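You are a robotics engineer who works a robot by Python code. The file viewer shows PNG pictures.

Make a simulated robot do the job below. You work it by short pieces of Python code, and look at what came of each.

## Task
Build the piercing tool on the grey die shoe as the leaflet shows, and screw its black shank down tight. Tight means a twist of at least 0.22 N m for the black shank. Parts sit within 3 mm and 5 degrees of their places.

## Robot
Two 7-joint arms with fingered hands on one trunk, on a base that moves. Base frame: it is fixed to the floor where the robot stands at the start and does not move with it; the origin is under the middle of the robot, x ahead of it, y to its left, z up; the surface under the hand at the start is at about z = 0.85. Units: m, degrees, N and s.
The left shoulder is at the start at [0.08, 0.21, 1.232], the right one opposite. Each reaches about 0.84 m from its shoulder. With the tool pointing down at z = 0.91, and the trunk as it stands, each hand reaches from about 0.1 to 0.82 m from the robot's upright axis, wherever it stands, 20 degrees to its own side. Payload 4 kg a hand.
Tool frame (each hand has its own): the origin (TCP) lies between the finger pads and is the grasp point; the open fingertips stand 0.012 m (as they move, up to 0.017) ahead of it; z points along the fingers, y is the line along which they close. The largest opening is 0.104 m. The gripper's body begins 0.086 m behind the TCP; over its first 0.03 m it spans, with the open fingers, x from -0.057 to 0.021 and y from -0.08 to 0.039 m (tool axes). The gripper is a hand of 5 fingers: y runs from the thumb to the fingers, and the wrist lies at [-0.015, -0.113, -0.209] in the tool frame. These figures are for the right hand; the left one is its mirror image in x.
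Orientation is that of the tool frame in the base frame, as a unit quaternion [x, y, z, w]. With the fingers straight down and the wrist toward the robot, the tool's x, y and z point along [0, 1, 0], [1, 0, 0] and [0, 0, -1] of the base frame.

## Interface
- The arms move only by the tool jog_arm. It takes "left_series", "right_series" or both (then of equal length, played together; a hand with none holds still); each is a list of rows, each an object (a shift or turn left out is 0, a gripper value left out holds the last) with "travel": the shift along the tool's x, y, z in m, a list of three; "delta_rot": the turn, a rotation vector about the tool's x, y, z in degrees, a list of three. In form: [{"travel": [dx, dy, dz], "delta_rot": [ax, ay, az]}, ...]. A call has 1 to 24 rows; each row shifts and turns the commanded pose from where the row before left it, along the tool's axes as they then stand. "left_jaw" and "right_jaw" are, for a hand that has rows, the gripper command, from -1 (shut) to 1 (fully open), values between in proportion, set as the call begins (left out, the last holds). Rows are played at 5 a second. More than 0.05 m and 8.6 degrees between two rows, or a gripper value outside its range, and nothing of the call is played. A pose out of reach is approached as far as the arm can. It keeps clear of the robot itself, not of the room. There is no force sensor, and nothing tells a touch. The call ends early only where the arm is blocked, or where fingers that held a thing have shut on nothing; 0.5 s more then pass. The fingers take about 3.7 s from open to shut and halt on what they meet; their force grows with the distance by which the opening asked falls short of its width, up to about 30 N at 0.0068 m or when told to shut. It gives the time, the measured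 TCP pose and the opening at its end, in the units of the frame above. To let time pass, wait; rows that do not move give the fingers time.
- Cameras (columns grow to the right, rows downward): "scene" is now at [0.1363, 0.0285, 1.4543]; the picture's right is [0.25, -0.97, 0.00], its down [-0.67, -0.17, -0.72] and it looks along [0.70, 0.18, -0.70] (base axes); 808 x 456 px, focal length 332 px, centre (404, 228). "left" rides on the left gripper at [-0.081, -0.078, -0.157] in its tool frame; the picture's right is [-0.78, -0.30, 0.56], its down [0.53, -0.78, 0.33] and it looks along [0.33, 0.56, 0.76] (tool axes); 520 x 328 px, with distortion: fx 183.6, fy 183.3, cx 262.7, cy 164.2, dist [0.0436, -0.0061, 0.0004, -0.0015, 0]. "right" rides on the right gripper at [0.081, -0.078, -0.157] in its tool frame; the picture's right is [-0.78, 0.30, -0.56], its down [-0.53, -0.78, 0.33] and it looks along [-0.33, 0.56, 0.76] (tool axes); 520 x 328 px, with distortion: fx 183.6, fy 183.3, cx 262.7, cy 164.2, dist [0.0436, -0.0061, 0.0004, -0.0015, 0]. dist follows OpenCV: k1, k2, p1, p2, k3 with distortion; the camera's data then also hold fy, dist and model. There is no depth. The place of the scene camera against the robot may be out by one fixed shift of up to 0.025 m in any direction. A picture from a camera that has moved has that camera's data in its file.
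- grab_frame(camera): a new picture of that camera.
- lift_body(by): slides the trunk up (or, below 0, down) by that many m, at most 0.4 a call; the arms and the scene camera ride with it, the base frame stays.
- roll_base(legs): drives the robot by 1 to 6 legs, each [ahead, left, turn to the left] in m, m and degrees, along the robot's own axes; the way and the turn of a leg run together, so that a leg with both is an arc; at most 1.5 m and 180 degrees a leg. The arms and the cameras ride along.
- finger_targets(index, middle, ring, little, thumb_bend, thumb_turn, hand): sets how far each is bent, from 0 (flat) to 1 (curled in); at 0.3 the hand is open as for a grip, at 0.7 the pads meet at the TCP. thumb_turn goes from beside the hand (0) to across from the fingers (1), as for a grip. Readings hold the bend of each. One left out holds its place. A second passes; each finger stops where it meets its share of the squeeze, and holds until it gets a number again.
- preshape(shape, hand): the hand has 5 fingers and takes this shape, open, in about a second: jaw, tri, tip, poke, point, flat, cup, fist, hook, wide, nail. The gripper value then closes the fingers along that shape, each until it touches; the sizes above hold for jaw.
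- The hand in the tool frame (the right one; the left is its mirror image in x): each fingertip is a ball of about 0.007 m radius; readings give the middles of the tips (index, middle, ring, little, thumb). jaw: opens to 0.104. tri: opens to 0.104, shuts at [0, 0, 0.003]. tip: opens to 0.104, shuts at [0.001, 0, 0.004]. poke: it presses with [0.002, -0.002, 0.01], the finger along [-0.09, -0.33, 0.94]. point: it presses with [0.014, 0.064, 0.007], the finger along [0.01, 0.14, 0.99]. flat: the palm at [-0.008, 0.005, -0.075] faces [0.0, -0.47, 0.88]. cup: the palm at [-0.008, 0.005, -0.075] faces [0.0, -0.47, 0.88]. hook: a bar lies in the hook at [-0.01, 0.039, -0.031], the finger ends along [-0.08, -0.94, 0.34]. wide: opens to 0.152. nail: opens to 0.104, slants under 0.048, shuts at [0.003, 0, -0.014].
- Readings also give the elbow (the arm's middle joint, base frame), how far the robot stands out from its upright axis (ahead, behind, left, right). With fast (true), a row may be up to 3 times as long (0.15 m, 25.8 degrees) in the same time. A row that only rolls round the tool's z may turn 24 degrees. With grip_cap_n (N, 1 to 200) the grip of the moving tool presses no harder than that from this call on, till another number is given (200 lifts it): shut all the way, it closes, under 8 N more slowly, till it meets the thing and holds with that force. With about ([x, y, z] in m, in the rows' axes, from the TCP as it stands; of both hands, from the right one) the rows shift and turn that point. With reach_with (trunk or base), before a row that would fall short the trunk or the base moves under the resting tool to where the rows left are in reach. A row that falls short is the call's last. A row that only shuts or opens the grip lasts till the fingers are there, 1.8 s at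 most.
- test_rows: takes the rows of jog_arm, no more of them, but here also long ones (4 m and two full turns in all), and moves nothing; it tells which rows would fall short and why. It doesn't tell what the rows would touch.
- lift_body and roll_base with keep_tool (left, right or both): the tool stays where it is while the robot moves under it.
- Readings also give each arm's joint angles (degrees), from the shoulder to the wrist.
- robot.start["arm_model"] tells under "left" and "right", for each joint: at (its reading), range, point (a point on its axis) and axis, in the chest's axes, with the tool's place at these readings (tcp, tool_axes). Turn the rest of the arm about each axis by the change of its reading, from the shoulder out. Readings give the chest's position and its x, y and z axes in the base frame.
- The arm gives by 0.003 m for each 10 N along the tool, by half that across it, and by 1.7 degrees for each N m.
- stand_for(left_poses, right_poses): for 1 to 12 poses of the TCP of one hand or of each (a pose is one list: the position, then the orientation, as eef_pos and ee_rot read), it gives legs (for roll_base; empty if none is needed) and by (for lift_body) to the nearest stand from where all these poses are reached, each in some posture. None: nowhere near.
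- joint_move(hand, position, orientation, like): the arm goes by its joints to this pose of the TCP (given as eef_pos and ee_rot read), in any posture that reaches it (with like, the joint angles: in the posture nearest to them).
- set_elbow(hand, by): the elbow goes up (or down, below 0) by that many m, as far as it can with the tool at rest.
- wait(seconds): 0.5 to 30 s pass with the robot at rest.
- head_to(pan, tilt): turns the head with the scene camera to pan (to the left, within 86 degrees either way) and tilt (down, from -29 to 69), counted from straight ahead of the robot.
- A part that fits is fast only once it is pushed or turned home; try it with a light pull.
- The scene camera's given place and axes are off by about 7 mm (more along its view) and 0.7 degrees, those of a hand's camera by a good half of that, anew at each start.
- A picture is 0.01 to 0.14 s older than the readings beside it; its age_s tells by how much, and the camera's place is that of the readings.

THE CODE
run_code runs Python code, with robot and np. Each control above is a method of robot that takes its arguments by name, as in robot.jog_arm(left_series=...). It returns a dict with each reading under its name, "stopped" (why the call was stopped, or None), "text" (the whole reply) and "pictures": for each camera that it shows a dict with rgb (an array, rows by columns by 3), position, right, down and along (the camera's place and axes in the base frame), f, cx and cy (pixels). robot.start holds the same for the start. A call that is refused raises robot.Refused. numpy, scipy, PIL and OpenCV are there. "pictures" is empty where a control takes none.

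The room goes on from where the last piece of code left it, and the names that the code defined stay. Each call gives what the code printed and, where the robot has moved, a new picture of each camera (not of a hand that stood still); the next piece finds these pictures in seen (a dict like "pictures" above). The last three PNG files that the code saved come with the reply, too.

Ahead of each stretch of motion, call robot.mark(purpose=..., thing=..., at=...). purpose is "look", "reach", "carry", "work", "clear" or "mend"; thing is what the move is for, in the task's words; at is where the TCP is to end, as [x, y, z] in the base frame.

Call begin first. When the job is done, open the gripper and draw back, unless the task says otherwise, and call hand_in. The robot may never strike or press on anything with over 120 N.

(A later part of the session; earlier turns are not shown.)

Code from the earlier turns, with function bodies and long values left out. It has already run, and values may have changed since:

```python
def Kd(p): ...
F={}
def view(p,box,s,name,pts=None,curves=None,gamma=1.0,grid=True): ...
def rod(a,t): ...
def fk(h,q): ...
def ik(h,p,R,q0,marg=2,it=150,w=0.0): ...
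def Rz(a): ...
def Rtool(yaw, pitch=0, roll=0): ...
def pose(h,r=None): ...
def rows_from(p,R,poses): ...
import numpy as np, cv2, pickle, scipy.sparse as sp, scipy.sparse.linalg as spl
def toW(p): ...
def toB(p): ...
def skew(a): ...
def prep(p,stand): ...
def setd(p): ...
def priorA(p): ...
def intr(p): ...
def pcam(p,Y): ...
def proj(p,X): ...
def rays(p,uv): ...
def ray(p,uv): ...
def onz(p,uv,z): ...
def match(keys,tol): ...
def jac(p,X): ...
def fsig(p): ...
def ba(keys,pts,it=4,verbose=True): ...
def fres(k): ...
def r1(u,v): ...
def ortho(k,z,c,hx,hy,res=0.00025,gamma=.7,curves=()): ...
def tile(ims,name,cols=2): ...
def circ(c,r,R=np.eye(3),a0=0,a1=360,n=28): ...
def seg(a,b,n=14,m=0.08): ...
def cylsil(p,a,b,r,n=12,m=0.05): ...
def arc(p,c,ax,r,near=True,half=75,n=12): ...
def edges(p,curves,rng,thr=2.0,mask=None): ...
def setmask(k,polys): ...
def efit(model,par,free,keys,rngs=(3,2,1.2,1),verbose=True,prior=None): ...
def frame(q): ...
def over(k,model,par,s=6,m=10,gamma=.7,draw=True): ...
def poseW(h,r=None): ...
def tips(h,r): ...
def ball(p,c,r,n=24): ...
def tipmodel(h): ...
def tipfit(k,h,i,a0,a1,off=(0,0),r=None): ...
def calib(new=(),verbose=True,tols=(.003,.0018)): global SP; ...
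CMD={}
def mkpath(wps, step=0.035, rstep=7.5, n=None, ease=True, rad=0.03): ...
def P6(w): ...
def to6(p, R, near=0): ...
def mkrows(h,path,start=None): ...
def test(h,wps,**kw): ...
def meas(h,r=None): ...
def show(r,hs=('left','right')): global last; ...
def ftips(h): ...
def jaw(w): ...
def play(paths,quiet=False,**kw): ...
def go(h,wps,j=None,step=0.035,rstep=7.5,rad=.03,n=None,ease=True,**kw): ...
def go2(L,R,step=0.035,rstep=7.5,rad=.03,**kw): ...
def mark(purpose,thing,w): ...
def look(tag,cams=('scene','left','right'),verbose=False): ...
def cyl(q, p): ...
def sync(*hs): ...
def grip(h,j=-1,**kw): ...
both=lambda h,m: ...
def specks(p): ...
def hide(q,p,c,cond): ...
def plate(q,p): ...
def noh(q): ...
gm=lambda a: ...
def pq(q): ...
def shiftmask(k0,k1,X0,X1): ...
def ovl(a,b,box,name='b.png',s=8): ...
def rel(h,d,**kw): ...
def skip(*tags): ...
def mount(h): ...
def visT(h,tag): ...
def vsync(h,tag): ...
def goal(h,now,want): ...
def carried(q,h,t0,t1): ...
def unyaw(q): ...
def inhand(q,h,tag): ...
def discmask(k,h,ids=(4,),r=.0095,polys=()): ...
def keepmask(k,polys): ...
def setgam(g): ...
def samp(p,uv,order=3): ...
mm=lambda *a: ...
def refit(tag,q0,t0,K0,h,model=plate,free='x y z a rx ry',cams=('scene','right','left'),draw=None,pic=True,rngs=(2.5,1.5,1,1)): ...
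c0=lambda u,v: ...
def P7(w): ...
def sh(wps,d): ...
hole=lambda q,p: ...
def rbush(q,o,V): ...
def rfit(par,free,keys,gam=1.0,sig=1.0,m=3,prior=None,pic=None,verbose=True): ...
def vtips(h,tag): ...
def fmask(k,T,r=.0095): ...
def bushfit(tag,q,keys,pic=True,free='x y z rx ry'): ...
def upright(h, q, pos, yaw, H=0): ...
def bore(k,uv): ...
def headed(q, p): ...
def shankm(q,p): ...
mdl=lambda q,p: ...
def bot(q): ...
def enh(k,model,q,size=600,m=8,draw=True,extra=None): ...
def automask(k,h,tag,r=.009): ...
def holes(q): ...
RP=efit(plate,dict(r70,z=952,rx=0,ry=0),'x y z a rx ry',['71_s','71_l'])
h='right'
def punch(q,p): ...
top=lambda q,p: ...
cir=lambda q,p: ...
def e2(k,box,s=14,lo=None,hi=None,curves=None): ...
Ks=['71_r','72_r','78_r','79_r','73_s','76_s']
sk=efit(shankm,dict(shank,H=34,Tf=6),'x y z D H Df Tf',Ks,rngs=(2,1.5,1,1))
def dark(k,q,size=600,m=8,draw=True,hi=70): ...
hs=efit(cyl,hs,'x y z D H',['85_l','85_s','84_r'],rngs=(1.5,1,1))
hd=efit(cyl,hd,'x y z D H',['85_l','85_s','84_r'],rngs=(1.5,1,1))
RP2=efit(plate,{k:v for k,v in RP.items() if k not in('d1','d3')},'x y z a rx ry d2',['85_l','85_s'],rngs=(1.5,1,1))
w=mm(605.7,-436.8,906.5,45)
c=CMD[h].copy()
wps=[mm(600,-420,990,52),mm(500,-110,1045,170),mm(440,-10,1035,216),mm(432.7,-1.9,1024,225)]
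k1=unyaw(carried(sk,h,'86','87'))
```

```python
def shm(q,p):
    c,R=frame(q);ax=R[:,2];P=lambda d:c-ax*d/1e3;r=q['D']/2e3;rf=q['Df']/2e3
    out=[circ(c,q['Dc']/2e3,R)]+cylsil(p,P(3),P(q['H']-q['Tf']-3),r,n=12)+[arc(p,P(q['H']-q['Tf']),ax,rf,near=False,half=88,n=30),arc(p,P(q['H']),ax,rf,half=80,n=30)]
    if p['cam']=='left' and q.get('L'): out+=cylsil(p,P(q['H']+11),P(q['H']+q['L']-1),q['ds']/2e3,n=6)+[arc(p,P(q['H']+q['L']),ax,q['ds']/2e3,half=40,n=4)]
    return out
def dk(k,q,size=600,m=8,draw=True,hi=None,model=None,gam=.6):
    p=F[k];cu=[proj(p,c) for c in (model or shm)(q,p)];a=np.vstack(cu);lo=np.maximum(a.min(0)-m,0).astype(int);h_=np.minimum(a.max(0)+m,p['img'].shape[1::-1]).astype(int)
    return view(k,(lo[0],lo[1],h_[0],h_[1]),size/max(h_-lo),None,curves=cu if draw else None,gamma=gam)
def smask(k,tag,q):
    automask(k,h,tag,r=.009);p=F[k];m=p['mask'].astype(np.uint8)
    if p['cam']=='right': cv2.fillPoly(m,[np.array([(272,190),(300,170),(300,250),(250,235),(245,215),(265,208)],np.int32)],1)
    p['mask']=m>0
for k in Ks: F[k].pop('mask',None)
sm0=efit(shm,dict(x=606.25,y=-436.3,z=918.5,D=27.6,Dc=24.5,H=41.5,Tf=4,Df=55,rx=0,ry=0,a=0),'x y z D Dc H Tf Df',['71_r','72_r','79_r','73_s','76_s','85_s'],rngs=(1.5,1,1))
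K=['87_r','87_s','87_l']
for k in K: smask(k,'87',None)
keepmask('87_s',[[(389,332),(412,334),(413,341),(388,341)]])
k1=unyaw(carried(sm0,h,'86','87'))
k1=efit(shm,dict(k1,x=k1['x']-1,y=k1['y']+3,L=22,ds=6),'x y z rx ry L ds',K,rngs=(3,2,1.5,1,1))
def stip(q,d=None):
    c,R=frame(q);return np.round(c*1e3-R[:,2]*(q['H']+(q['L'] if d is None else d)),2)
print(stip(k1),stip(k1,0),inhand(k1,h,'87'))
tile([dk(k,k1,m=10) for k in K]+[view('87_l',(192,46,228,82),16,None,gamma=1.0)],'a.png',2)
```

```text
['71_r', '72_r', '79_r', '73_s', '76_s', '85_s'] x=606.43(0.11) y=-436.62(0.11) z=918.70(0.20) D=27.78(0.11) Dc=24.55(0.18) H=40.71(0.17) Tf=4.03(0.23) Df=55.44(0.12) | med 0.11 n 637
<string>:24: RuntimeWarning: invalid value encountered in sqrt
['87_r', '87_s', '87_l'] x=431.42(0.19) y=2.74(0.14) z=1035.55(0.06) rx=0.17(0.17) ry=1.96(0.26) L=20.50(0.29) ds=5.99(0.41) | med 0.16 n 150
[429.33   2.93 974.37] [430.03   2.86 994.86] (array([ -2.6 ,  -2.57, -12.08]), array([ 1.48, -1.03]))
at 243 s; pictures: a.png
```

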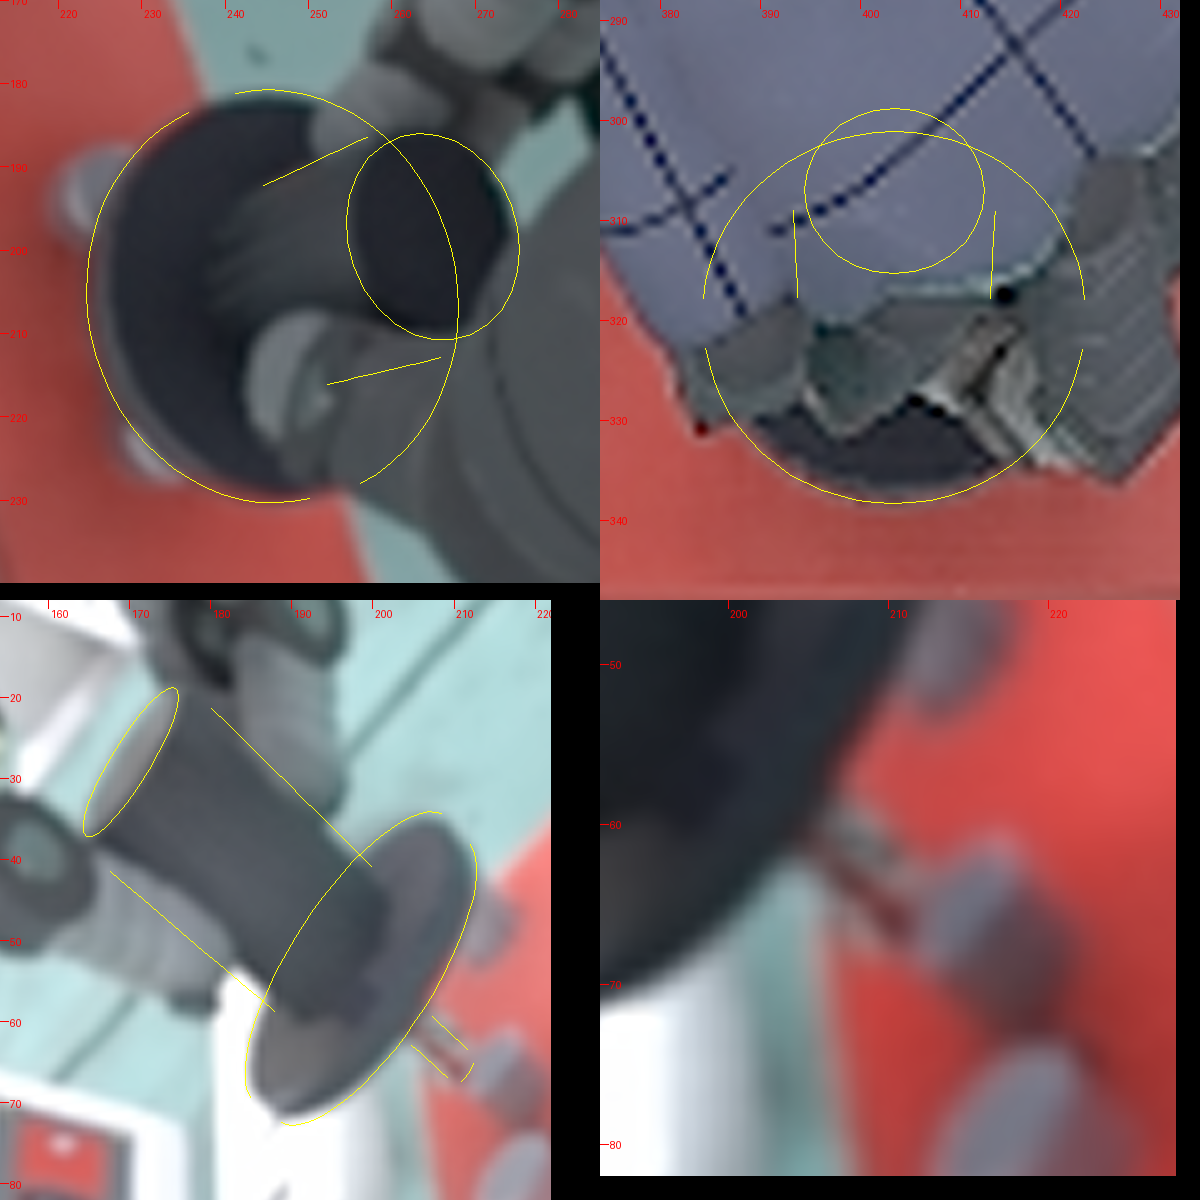

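```python
k1b=efit(shm,dict(k1,ds=10,L=0,Df=54,D=27,Dc=24),'x y z rx ry Df D Dc H',K,rngs=(1.5,1,1));print(stip(dict(k1b,L=22)),stip(k1b,0),inhand(k1b,h,'87'))
k1c=efit(shm,dict(k1b,ds=10,L=22),'x y z rx ry Df D Dc H ds',K,rngs=(1,1));print(stip(k1c),stip(k1c,0),inhand(k1c,h,'87'))
tile([dk(k,k1c,m=10,gam=.8) for k in K]+[view('87_l',(192,46,228,82),16,None,gamma=1.0,curves=[proj('87_l',c) for c in shm(k1c,F['87_l'])])],'a.png',2)
RP3=efit(plate,{k:v for k,v in RP2.items() if k!='d2'},'x y a',['87_r'],rngs=(1.5,1,1))
RP3=efit(plate,{k:v for k,v in RP2.items() if k!='d2'},'x y a',['87_l'],rngs=(1.5,1,1))
m_=F['87_s'].pop('mask');RP3=efit(plate,{k:v for k,v in RP2.items() if k!='d2'},'x y a',['87_s'],rngs=(1.5,1,1));F['87_s']['mask']=m_
efit(cyl,hd,'x y',['87_l'],rngs=(1.5,1,1));efit(cyl,hs,'x y',['87_l'],rngs=(1.5,1,1))
```

```text
['87_r', '87_s', '87_l'] x=431.36(0.10) y=2.26(0.17) z=1035.80(0.06) rx=0.64(0.22) ry=1.65(0.17) Df=55.30(0.14) D=26.58(0.30) Dc=23.24(0.31) H=41.24(0.10) | med 0.11 n 139
[429.54   2.97 972.58] [430.17   2.72 994.57] (array([ -2.3 ,  -2.19, -12.33]), array([ 1.59, -0.48]))
['87_r', '87_s', '87_l'] x=431.37(0.10) y=2.25(0.17) z=1035.80(0.06) rx=0.66(0.21) ry=1.66(0.15) Df=55.29(0.14) D=26.58(0.30) Dc=23.24(0.31) H=41.25(0.10) ds=9.68(0.30) | med 0.11 n 151
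[429.54   2.97 972.57] [430.17   2.72 994.56] (array([ -2.29,  -2.18, -12.33]), array([ 1.61, -0.48]))
['87_r'] x=432.98(0.06) y=-1.91(0.08) a=0.46(0.06) | med 0.10 n 86
['87_l'] x=432.65(0.13) y=-1.25(0.21) a=0.55(0.10) | med 0.29 n 96
['87_s'] x=432.82(0.07) y=-1.88(0.09) a=0.48(0.07) | med 0.13 n 91
['87_l'] x=433.16(0.14) y=16.02(0.22) | med 0.11 n 62
['87_l'] x=432.55(0.16) y=-18.84(0.30) | med 0.08 n 61
at 243 s; pictures: a.png
```

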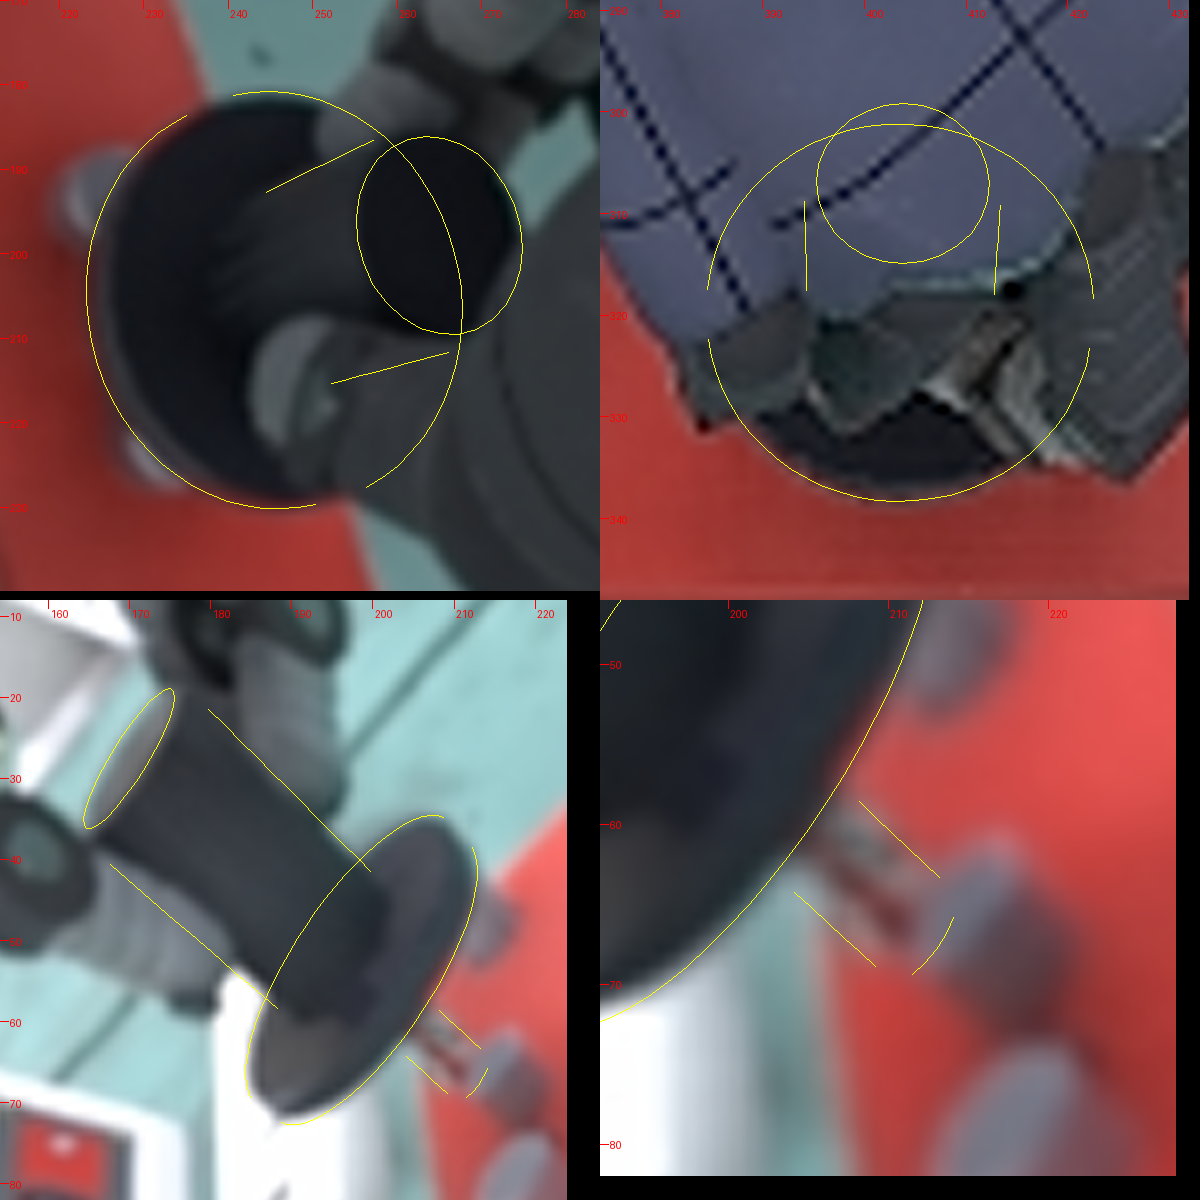

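```python
w=upright(h,k1c,[432.75,-1.85,1018.2],225);print(w)
go(h,[w+mm(0,0,10),w],n=5,rad=.004);ftips(h)
k2,K2=refit('88',dict(k1c,L=0),'87',K,h,shm,'x y z rx ry',pic=False);print(stip(k2,21),stip(k2,0),inhand(k2,h,'88'));vsync(h,'88')
tile([dk(k,dict(k2,L=21),m=14,gam=.8) for k in K2],'a.png',3)
```

```text
[  0.4331  -0.0052   1.0059 225.      -0.4762   1.6088]
stopped: None t 244.4 chest [0.1109 0.0001 1.2724]
right [ 432.2   -6.  1005.4  224.7   -0.5    1.4] err [-0.98 -0.86 -0.53 -0.29 -0.06 -0.2 ] w 15.8 tri q [-5.3, 94.6, -107.3, 81.1, 119.5, -102.9, -140.2] el [ 0.49 -0.2   1.3 ]
  * right joints allow a turn about the tool's z of : [120.0, -50.0]
tips [[1.3, 13.0, 3.5], [-12.5, 14.4, 2.8], [-25.0, -3.9, -65.7], [-37.0, -6.1, -71.0], [-4.0, -19.3, 2.1]] [0.65, 0.65, 1.0, 1.0, 0.62, 1.0]
88_s (856, 0.13) [-0.06  0.    0.02  0.   -0.01 -0.  ]
88_r (186, 0.17) [-0.45  0.24  0.66  0.05  0.01  0.01]
88_l (169, 0.13) [ 0.66  1.12 -0.1   0.01 -0.08  0.04]
{'x': 431.71, 'y': -1.93, 'z': 1017.51, 'a': 0.0, 'rx': 0.11, 'ry': 0.1}
['88_r', '88_s', '88_l'] x=430.15(0.12) y=-1.28(0.17) z=1017.52(0.07) rx=0.77(0.23) ry=0.21(0.21) | med 0.13 n 133
[429.93  -0.45 955.27] [430.    -0.73 976.27] (array([ -3.91,  -1.53, -12.41]), array([ 2.15, -0.09]))
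vis right [ 432.11   -5.29 1005.2   224.69   -0.48    1.46]
at 244 s; pictures: scene, right, a.png
```

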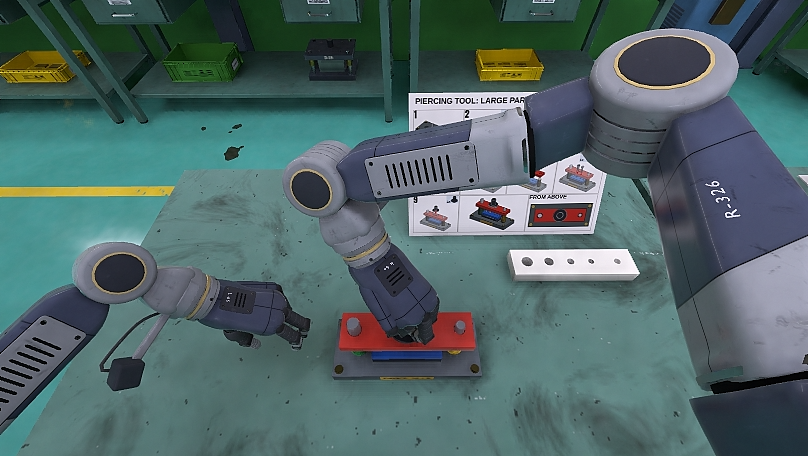

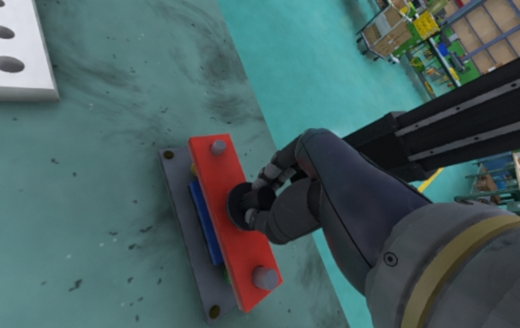

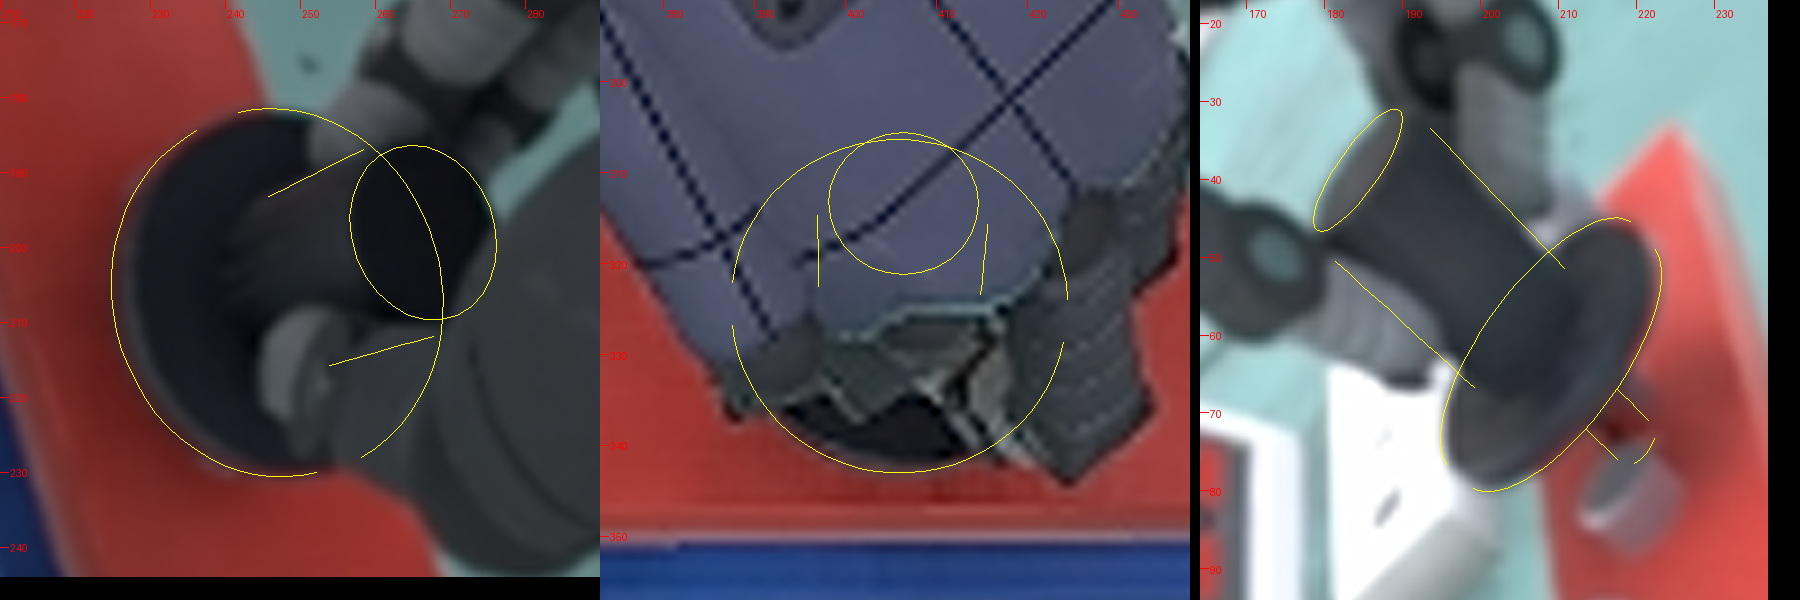

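```python
w=upright(h,dict(k2,rx=.5,y=-1.15),[432.75,-1.85,1016.6],224.7);print(w)
go(h,[w],n=2);ftips(h)
k3,K3=refit('89',k2,'88',K2,h,shm,'x y z rx ry',pic=False);print(stip(k3,21),stip(k3,0),inhand(k3,h,'89'));vsync(h,'89')
tile([dk(k,dict(k3,L=21),m=14,gam=.8) for k in K3],'a.png',3)
```

```text
[  0.4348  -0.0061   1.0043 224.7     -0.2763   1.9601]
stopped: None t 245.1 chest [0.1109 0.0002 1.2724]
right [ 435.8   -6.6 1005.   224.7   -0.5    2.2] err [ 1.06 -0.48  0.67  0.01 -0.21  0.28] w 15.9 tri q [-5.6, 94.6, -107.5, 80.6, 119.1, -103.3, -140.2] el [ 0.49 -0.2   1.3 ]
  * right joints allow a turn about the tool's z of : [120.0, -50.0]
tips [[1.3, 13.0, 3.5], [-12.5, 14.4, 2.8], [-25.0, -3.9, -65.7], [-37.0, -6.1, -71.0], [-5.1, -18.5, 2.1]] [0.65, 0.65, 1.0, 1.0, 0.62, 1.0]
89_s (866, 0.12) [-0.06 -0.    0.03  0.01 -0.01  0.  ]
89_r (209, 0.15) [-0.29  0.23 -0.3   0.01  0.02 -0.02]
89_l (173, 0.13) [ 0.56  1.02 -0.15  0.01 -0.08  0.04]
{'x': 433.35, 'y': -2.05, 'z': 1017.11, 'a': 0.0, 'rx': 0.23, 'ry': -0.3}
['89_r', '89_s', '89_l'] x=432.55(0.12) y=-1.74(0.18) z=1017.14(0.07) rx=-0.01(0.26) ry=-0.74(0.23) | med 0.15 n 130
[433.35  -1.75 954.89] [433.08  -1.75 975.89] (array([ -4.76,  -1.19, -12.46]), array([1.68, 0.05]))
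vis right [ 435.46   -6.23 1004.87  224.72   -0.47    2.2 ]
at 245 s; pictures: scene, right, a.png
```

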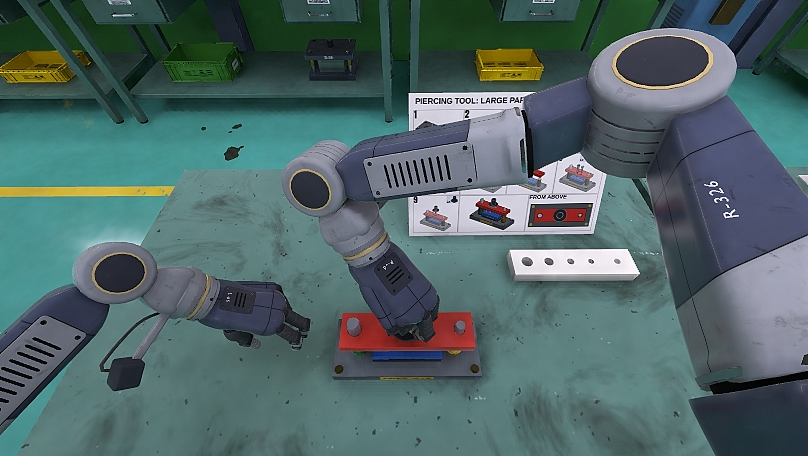

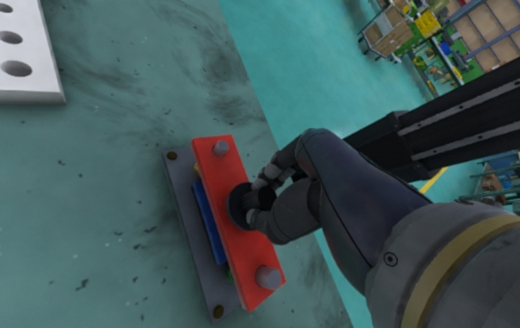

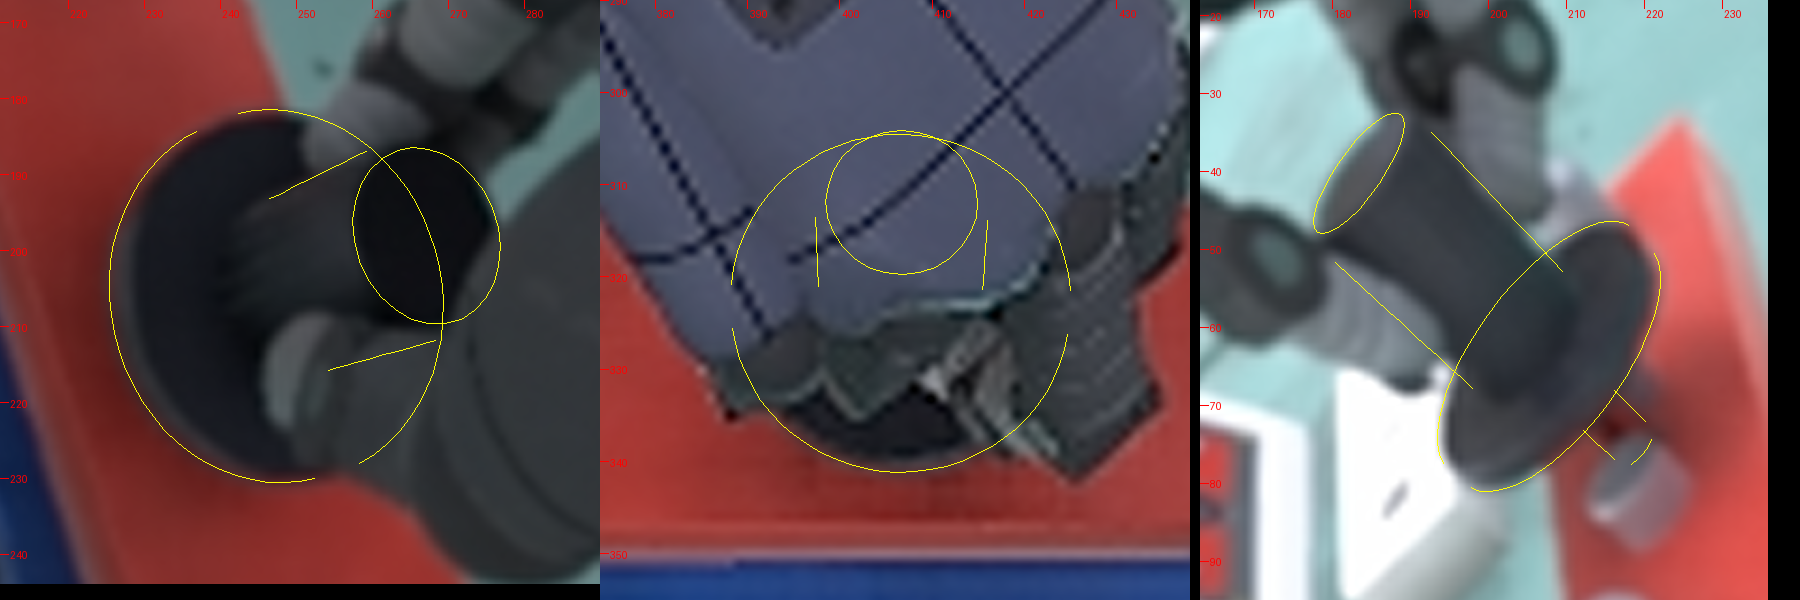

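```python
rel(h,[0,-.3,-6.5],n=4);ftips(h)
k4,K4=refit('90',k3,'89',K3,h,shm,'x y z rx ry',pic=False);print(stip(k4,21),stip(k4,0),inhand(k4,h,'90'))
RPn={k:v for k,v in RP2.items() if k!='d2'}
def rpfit(tag,cams='rsl',free='x y z a rx ry'):
    K=[tag+'_'+c for c in cams];ms={k:F[k].pop('mask') for k in K if 'mask' in F[k] and k[-1]=='s'}
    q=efit(plate,RPn,free,K,rngs=(2.5,1.5,1,1))
    for k in ms: F[k]['mask']=ms[k]
    return q
rpfit('89');rpfit('90')
print(np.round(to6(*visT(h,'90'),near=225)*[1e3,1e3,1e3,1,1,1],2))
tile([dk(k,dict(k4,L=21),m=14,gam=.8) for k in K4],'a.png',3)
```

```text
stopped: None t 246.3 chest [0.1121 0.0004 1.274 ]
right [436.   -6.2 998.6 224.7  -0.5   2.2] err [ 0.5   0.33  0.23 -0.   -0.02  0.03] w 16.1 tri q [-5.9, 94.0, -108.3, 80.1, 118.6, -102.5, -140.6] el [ 0.49 -0.2   1.3 ]
  * right joints allow a turn about the tool's z of : [120.0, -50.0]
tips [[1.3, 13.0, 3.5], [-13.7, 13.8, 2.5], [-25.0, -3.9, -65.7], [-37.0, -6.1, -71.0], [-5.1, -18.5, 2.1]] [0.65, 0.65, 1.0, 1.0, 0.62, 1.0]
90_s (836, 0.15) [ 0.11  0.04  0.    0.    0.01 -0.  ]
90_r (215, 0.17) [-0.91  0.13 -0.88 -0.01  0.04 -0.03]
90_l (177, 0.14) [ 0.55  1.03 -0.11  0.01 -0.09  0.04]
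{'x': 432.97, 'y': -1.49, 'z': 1011.35, 'a': 0.0, 'rx': -0.01, 'ry': -0.73}
['90_r', '90_s', '90_l'] x=432.62(0.15) y=-1.14(0.27) z=1011.52(0.13) rx=-0.17(0.39) ry=-1.09(0.28) | med 0.15 n 122
[433.8   -1.33 949.28] [433.4   -1.26 970.27] (array([ -5.31,  -1.14, -12.62]), array([1.31, 0.18]))
['89_r', '89_s', '89_l'] x=433.08(0.05) y=-1.86(0.07) z=951.78(0.07) a=0.44(0.05) rx=0.02(0.06) ry=0.45(0.22) | med 0.15 n 271
['90_r', '90_s', '90_l'] x=433.20(0.05) y=-1.40(0.07) z=951.84(0.07) a=0.39(0.04) rx=0.04(0.06) ry=0.04(0.23) | med 0.16 n 267
[435.95  -5.98 999.1  224.71  -0.47   2.2 ]
at 246 s; pictures: scene, right, a.png
```

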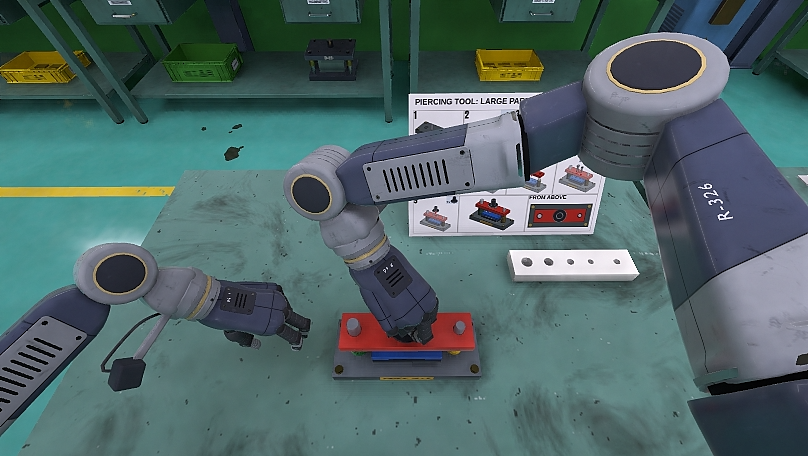

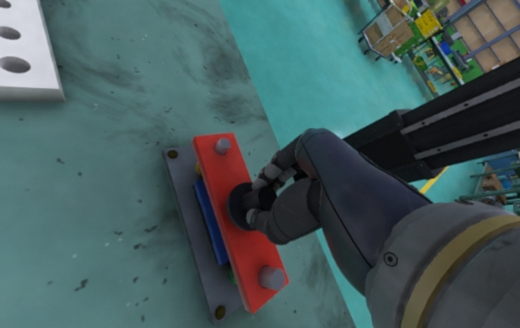

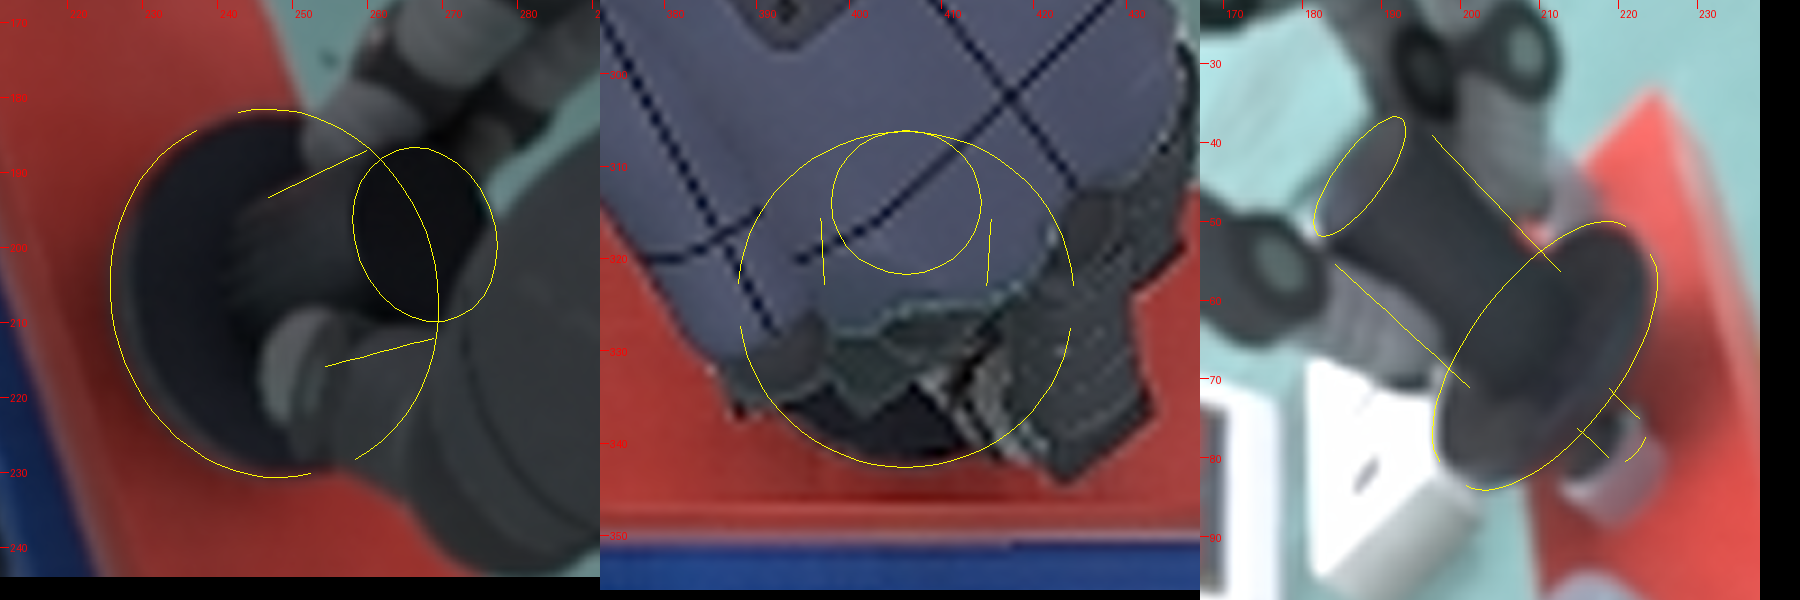

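```python
rel(h,[0,-.2,-4],n=3);ftips(h)
def state(tag,q0,t0,K0,pic=True):
    q,K=refit(tag,q0,t0,K0,h,shm,'x y z rx ry',pic=False);print('tip',stip(q,21),'flange',stip(q,0),inhand(q,h,tag))
    rp=rpfit(tag);print('gap %.2f'%(stip(q,0)[2]-rp['z']-10))
    v=to6(*visT(h,tag),near=CMD[h][3]);print('vis',np.round(v*[1e3,1e3,1e3,1,1,1],2),'vis-cmd',np.round((v-CMD[h])*[1e3,1e3,1e3,1,1,1],2))
    if pic: tile([dk(k,q,m=14,gam=.8) for k in K],'a.png',3)
    return q,K,rp
k5,K5,rp=state('91',k4,'90',K4)
```

```text
stopped: None t 247.2 chest [0.112  0.0008 1.2741]
right [436.2  -7.3 997.6 224.7  -0.4   2.2] err [ 0.7  -0.61  3.23 -0.01  0.12 -0.05] w 16.2 tri q [-5.8, 93.7, -108.4, 80.1, 118.3, -102.5, -140.7] el [ 0.49 -0.2   1.3 ]
  * right joints allow a turn about the tool's z of : [120.0, -50.0]
tips [[1.3, 13.0, 3.5], [-13.7, 13.8, 2.5], [-25.0, -3.9, -65.7], [-37.0, -6.1, -71.0], [-5.1, -18.5, 2.1]] [0.65, 0.66, 1.0, 1.0, 0.62, 1.0]
91_s (852, 0.14) [ 0.06  0.01  0.02  0.    0.   -0.  ]
91_r (198, 0.18) [-0.1   1.11 -0.09  0.11 -0.01 -0.06]
91_l (163, 0.15) [ 0.58  0.95 -0.04  0.01 -0.08  0.05]
{'x': 432.91, 'y': -1.59, 'z': 1009.7, 'a': 0.0, 'rx': -0.17, 'ry': -1.03}
['91_r', '91_s', '91_l'] x=433.46(0.11) y=-1.65(0.22) z=1009.76(0.09) rx=-0.19(0.29) ry=-0.07(0.19) | med 0.15 n 123
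tip [433.53  -1.86 947.51] flange [433.51  -1.79 968.51] (array([ -4.94,  -1.55, -12.66]), array([ 1.97, -0.51]))
['91_r', '91_s', '91_l'] x=433.41(0.04) y=-1.54(0.07) z=951.81(0.07) a=0.32(0.04) rx=0.02(0.06) ry=0.11(0.21) | med 0.15 n 263
gap 6.70
vis [436.23  -6.52 997.29 224.71  -0.43   2.16] vis-cmd [ 0.78  0.21  2.92 -0.    0.04 -0.05]
at 247 s; pictures: scene, a.png
```

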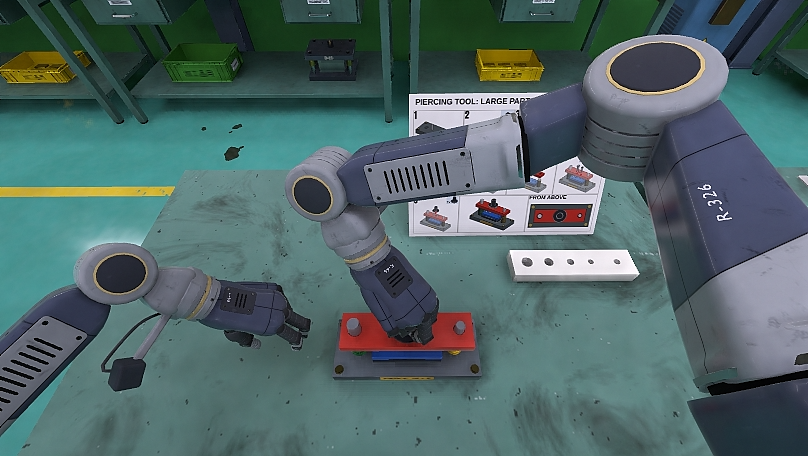

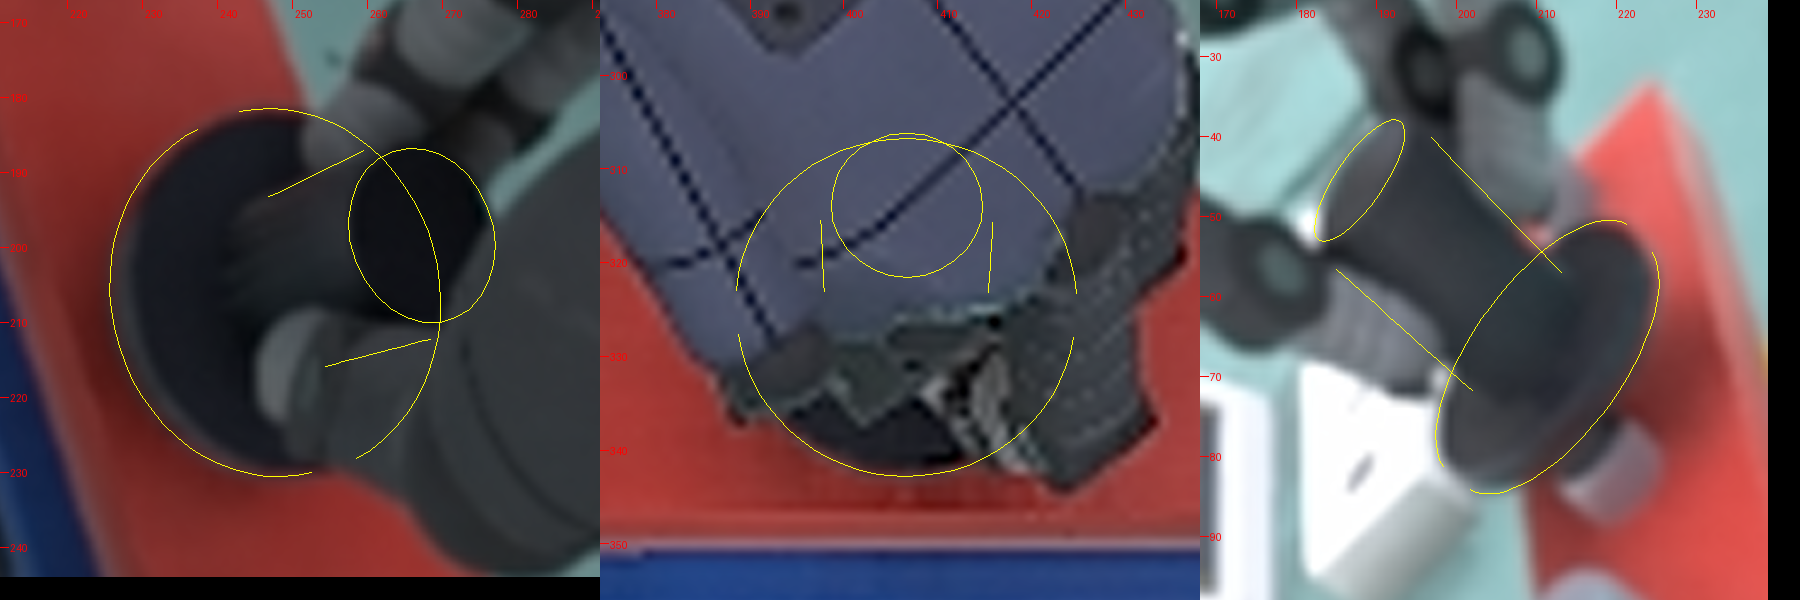

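```python
B=(196,52,226,82)
def dif(a,b,B,s=20,curves=None):
    A=F[a]['img'];Bm=F[b]['img'];g=np.median(A[95:125,215:245])/np.median(Bm[95:125,215:245])
    return view(dict(img=np.clip(128+(A-Bm*g)*2.5,0,255),rgb=None),B,s,None,curves=curves)
cv=lambda k,q:[proj(k,shm(dict(q,L=L),F[k])[-1]) for L in (16,19,22)]
tile([view('86_l',B,20,None),view('87_l',B,20,None),dif('87_l','86_l',B,curves=cv('87_l',k1c)),view('88_l',(204,60,234,90),20,None),view('89_l',(204,60,234,90),20,None),dif('89_l','87_l',(204,60,234,90),curves=cv('89_l',k3))],'a.png',3)
```

```text
at 247 s; pictures: a.png
```

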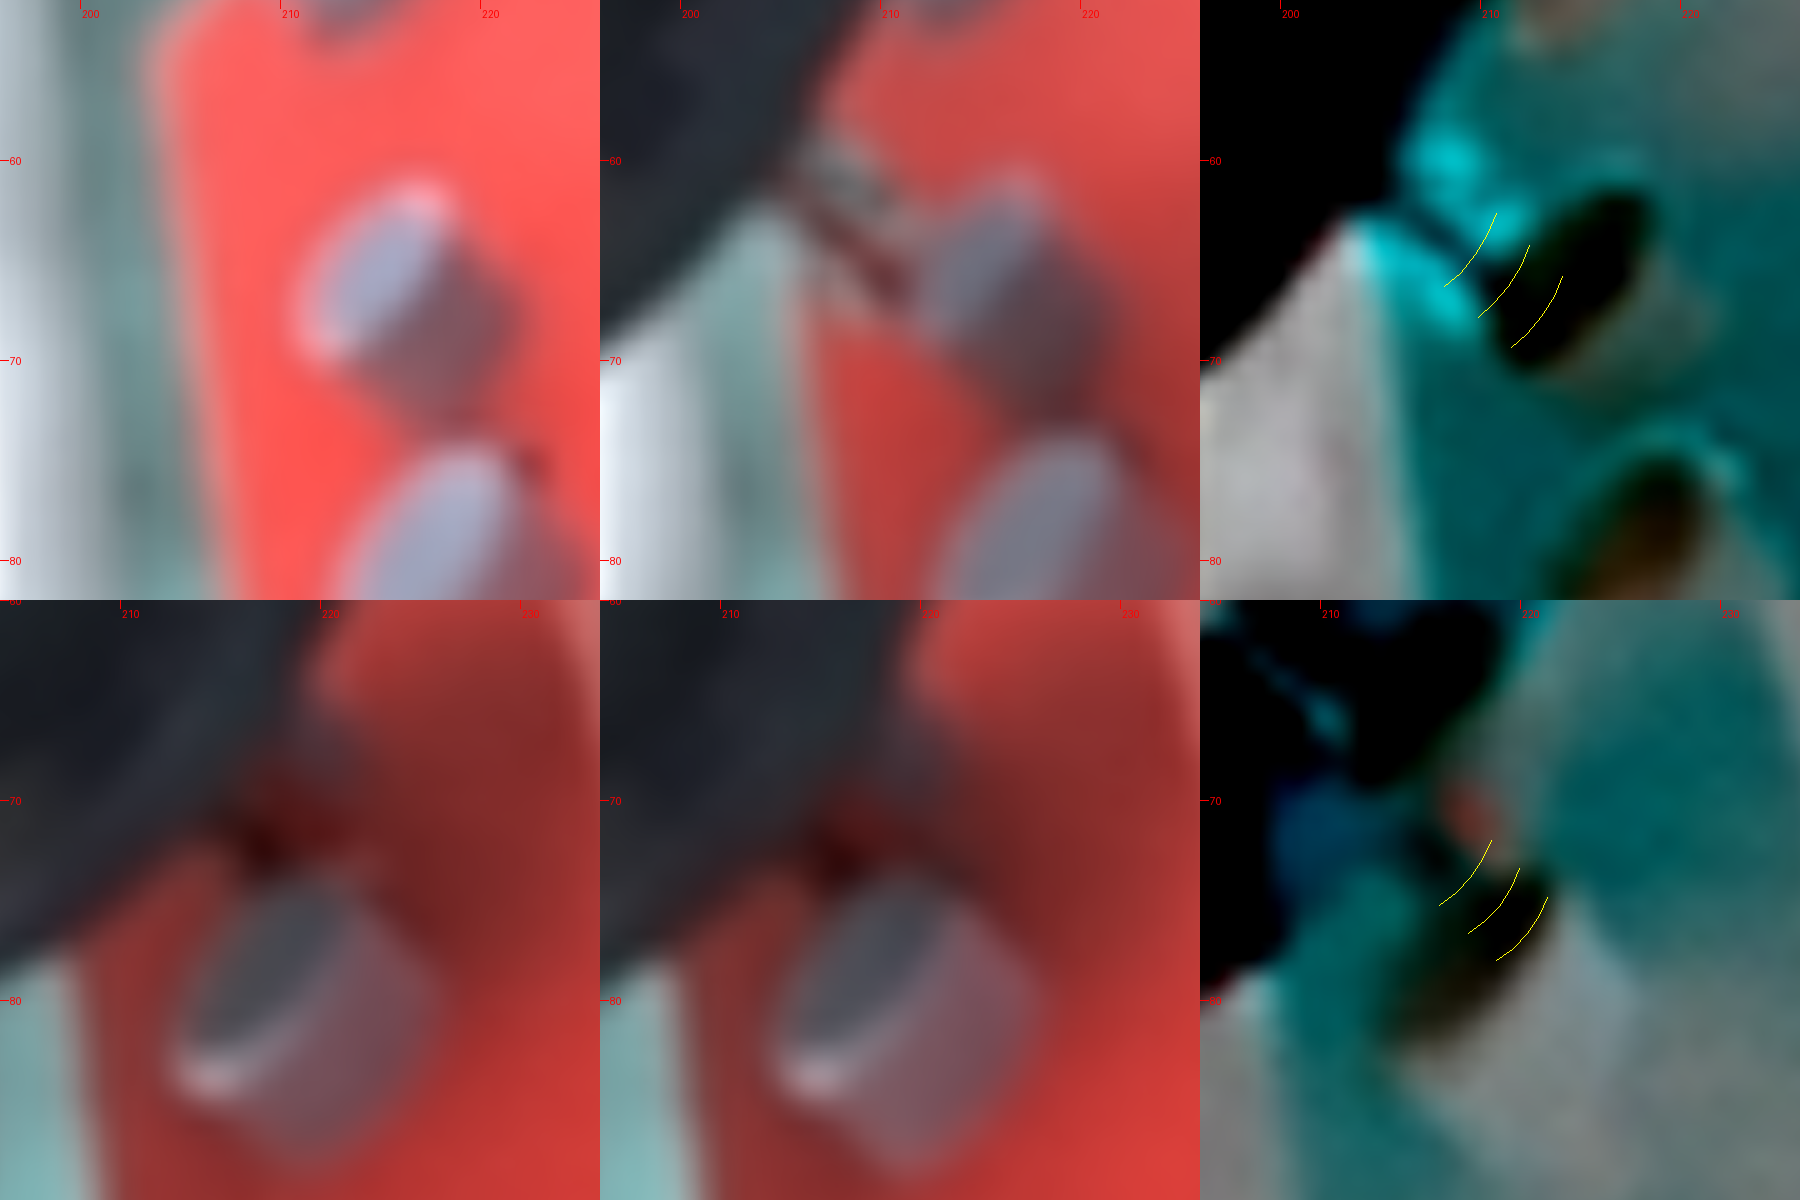

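```python
v=to6(*visT(h,'91'),near=225);CMD[h][:2]=v[:2]
def screw(c,ax,dyaw,dz,n,ease=True):
    v=np.ones(n)
    if ease: v[0]=v[-1]=.5
    t=np.cumsum(v)/v.sum();ax=np.array(ax)/1e3;out=[]
    for s in t:
        a=np.radians(dyaw*s);R=np.array([[np.cos(a),-np.sin(a)],[np.sin(a),np.cos(a)]])
        out.append(np.r_[ax+R@(c[:2]-ax),c[2]+dz*s/1e3,c[3]+dyaw*s,c[4:]])
    return np.array(out)
pa=screw(CMD[h],[433.4,-1.65],-90,0.3,12)
mark('work','black shank',pa[-1])
play({h:pa});ftips(h)
def state(tag,q0,pic=True,smk=True,cams='rsl'):
    look(tag);K=[tag+'_'+c for c in cams]
    for k in K:
        if smk: smask(k,tag,None)
    q=efit(shm,dict(q0,rx=0,ry=0),'x y z rx ry',K,rngs=(2.5,1.5,1,1));print('tip',stip(q,20),'flange',stip(q,0),inhand(q,h,tag))
    rp=rpfit(tag);print('gap %.2f'%(stip(q,0)[2]-rp['z']-10))
    v=to6(*visT(h,tag),near=CMD[h][3]);print('vis',np.round(v*[1e3,1e3,1e3,1,1,1],2),'vis-cmd',np.round((v-CMD[h])*[1e3,1e3,1e3,1,1,1],2))
    if pic: tile([dk(tag+'_'+c,q,m=14,gam=.8) for c in 'rsl'],'a.png',3)
    return q,rp
k6,rp=state('92',k5,cams='rl')
```

```text
stopped: None t 249.9 chest [0.1118 0.0011 1.2725]
right [427.7  -5.6 997.8 135.1  -0.4   2.4] err [-0.78 -1.07  3.13  0.35  0.12  0.21] w 15.9 tri q [22.7, 95.4, -108.8, 96.8, 132.2, -60.1, -78.5] el [ 0.46 -0.34  1.31]
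  * right joints allow a turn about the tool's z of : [30.0, -130.0]
tips [[1.3, 13.0, 3.5], [-11.6, 14.1, 2.7], [-25.0, -3.9, -65.7], [-37.0, -6.1, -71.0], [-3.7, -19.6, 2.2]] [0.65, 0.65, 1.0, 1.0, 0.62, 1.0]
92_s (1091, 0.13) [-0.01  0.1  -0.08 -0.01 -0.01 -0.  ]
92_l (170, 0.11) [ 0.49  0.92 -0.08  0.01 -0.07  0.05]
92_r (132, 0.16) [ 0.65  0.63 -0.16  0.08  0.    0.02]
['92_r', '92_l'] x=432.26(0.19) y=-0.94(0.22) z=1009.94(0.10) rx=-0.97(0.36) ry=-0.72(0.25) | med 0.18 n 96
tip [433.03  -1.98 948.7 ] flange [432.78  -1.64 968.7 ] (array([ -4.88,  -0.87, -12.97]), array([2.18, 0.87]))
['92_r', '92_s', '92_l'] x=432.91(0.08) y=-1.56(0.06) z=952.09(0.16) a=0.22(0.06) rx=-0.33(0.09) ry=-0.02(0.33) | med 0.17 n 213
gap 6.61
vis [427.88  -4.22 997.18 135.19  -0.33   2.37] vis-cmd [-0.65  0.26  2.52  0.47  0.14  0.16]
at 250 s; pictures: scene, right, a.png
```

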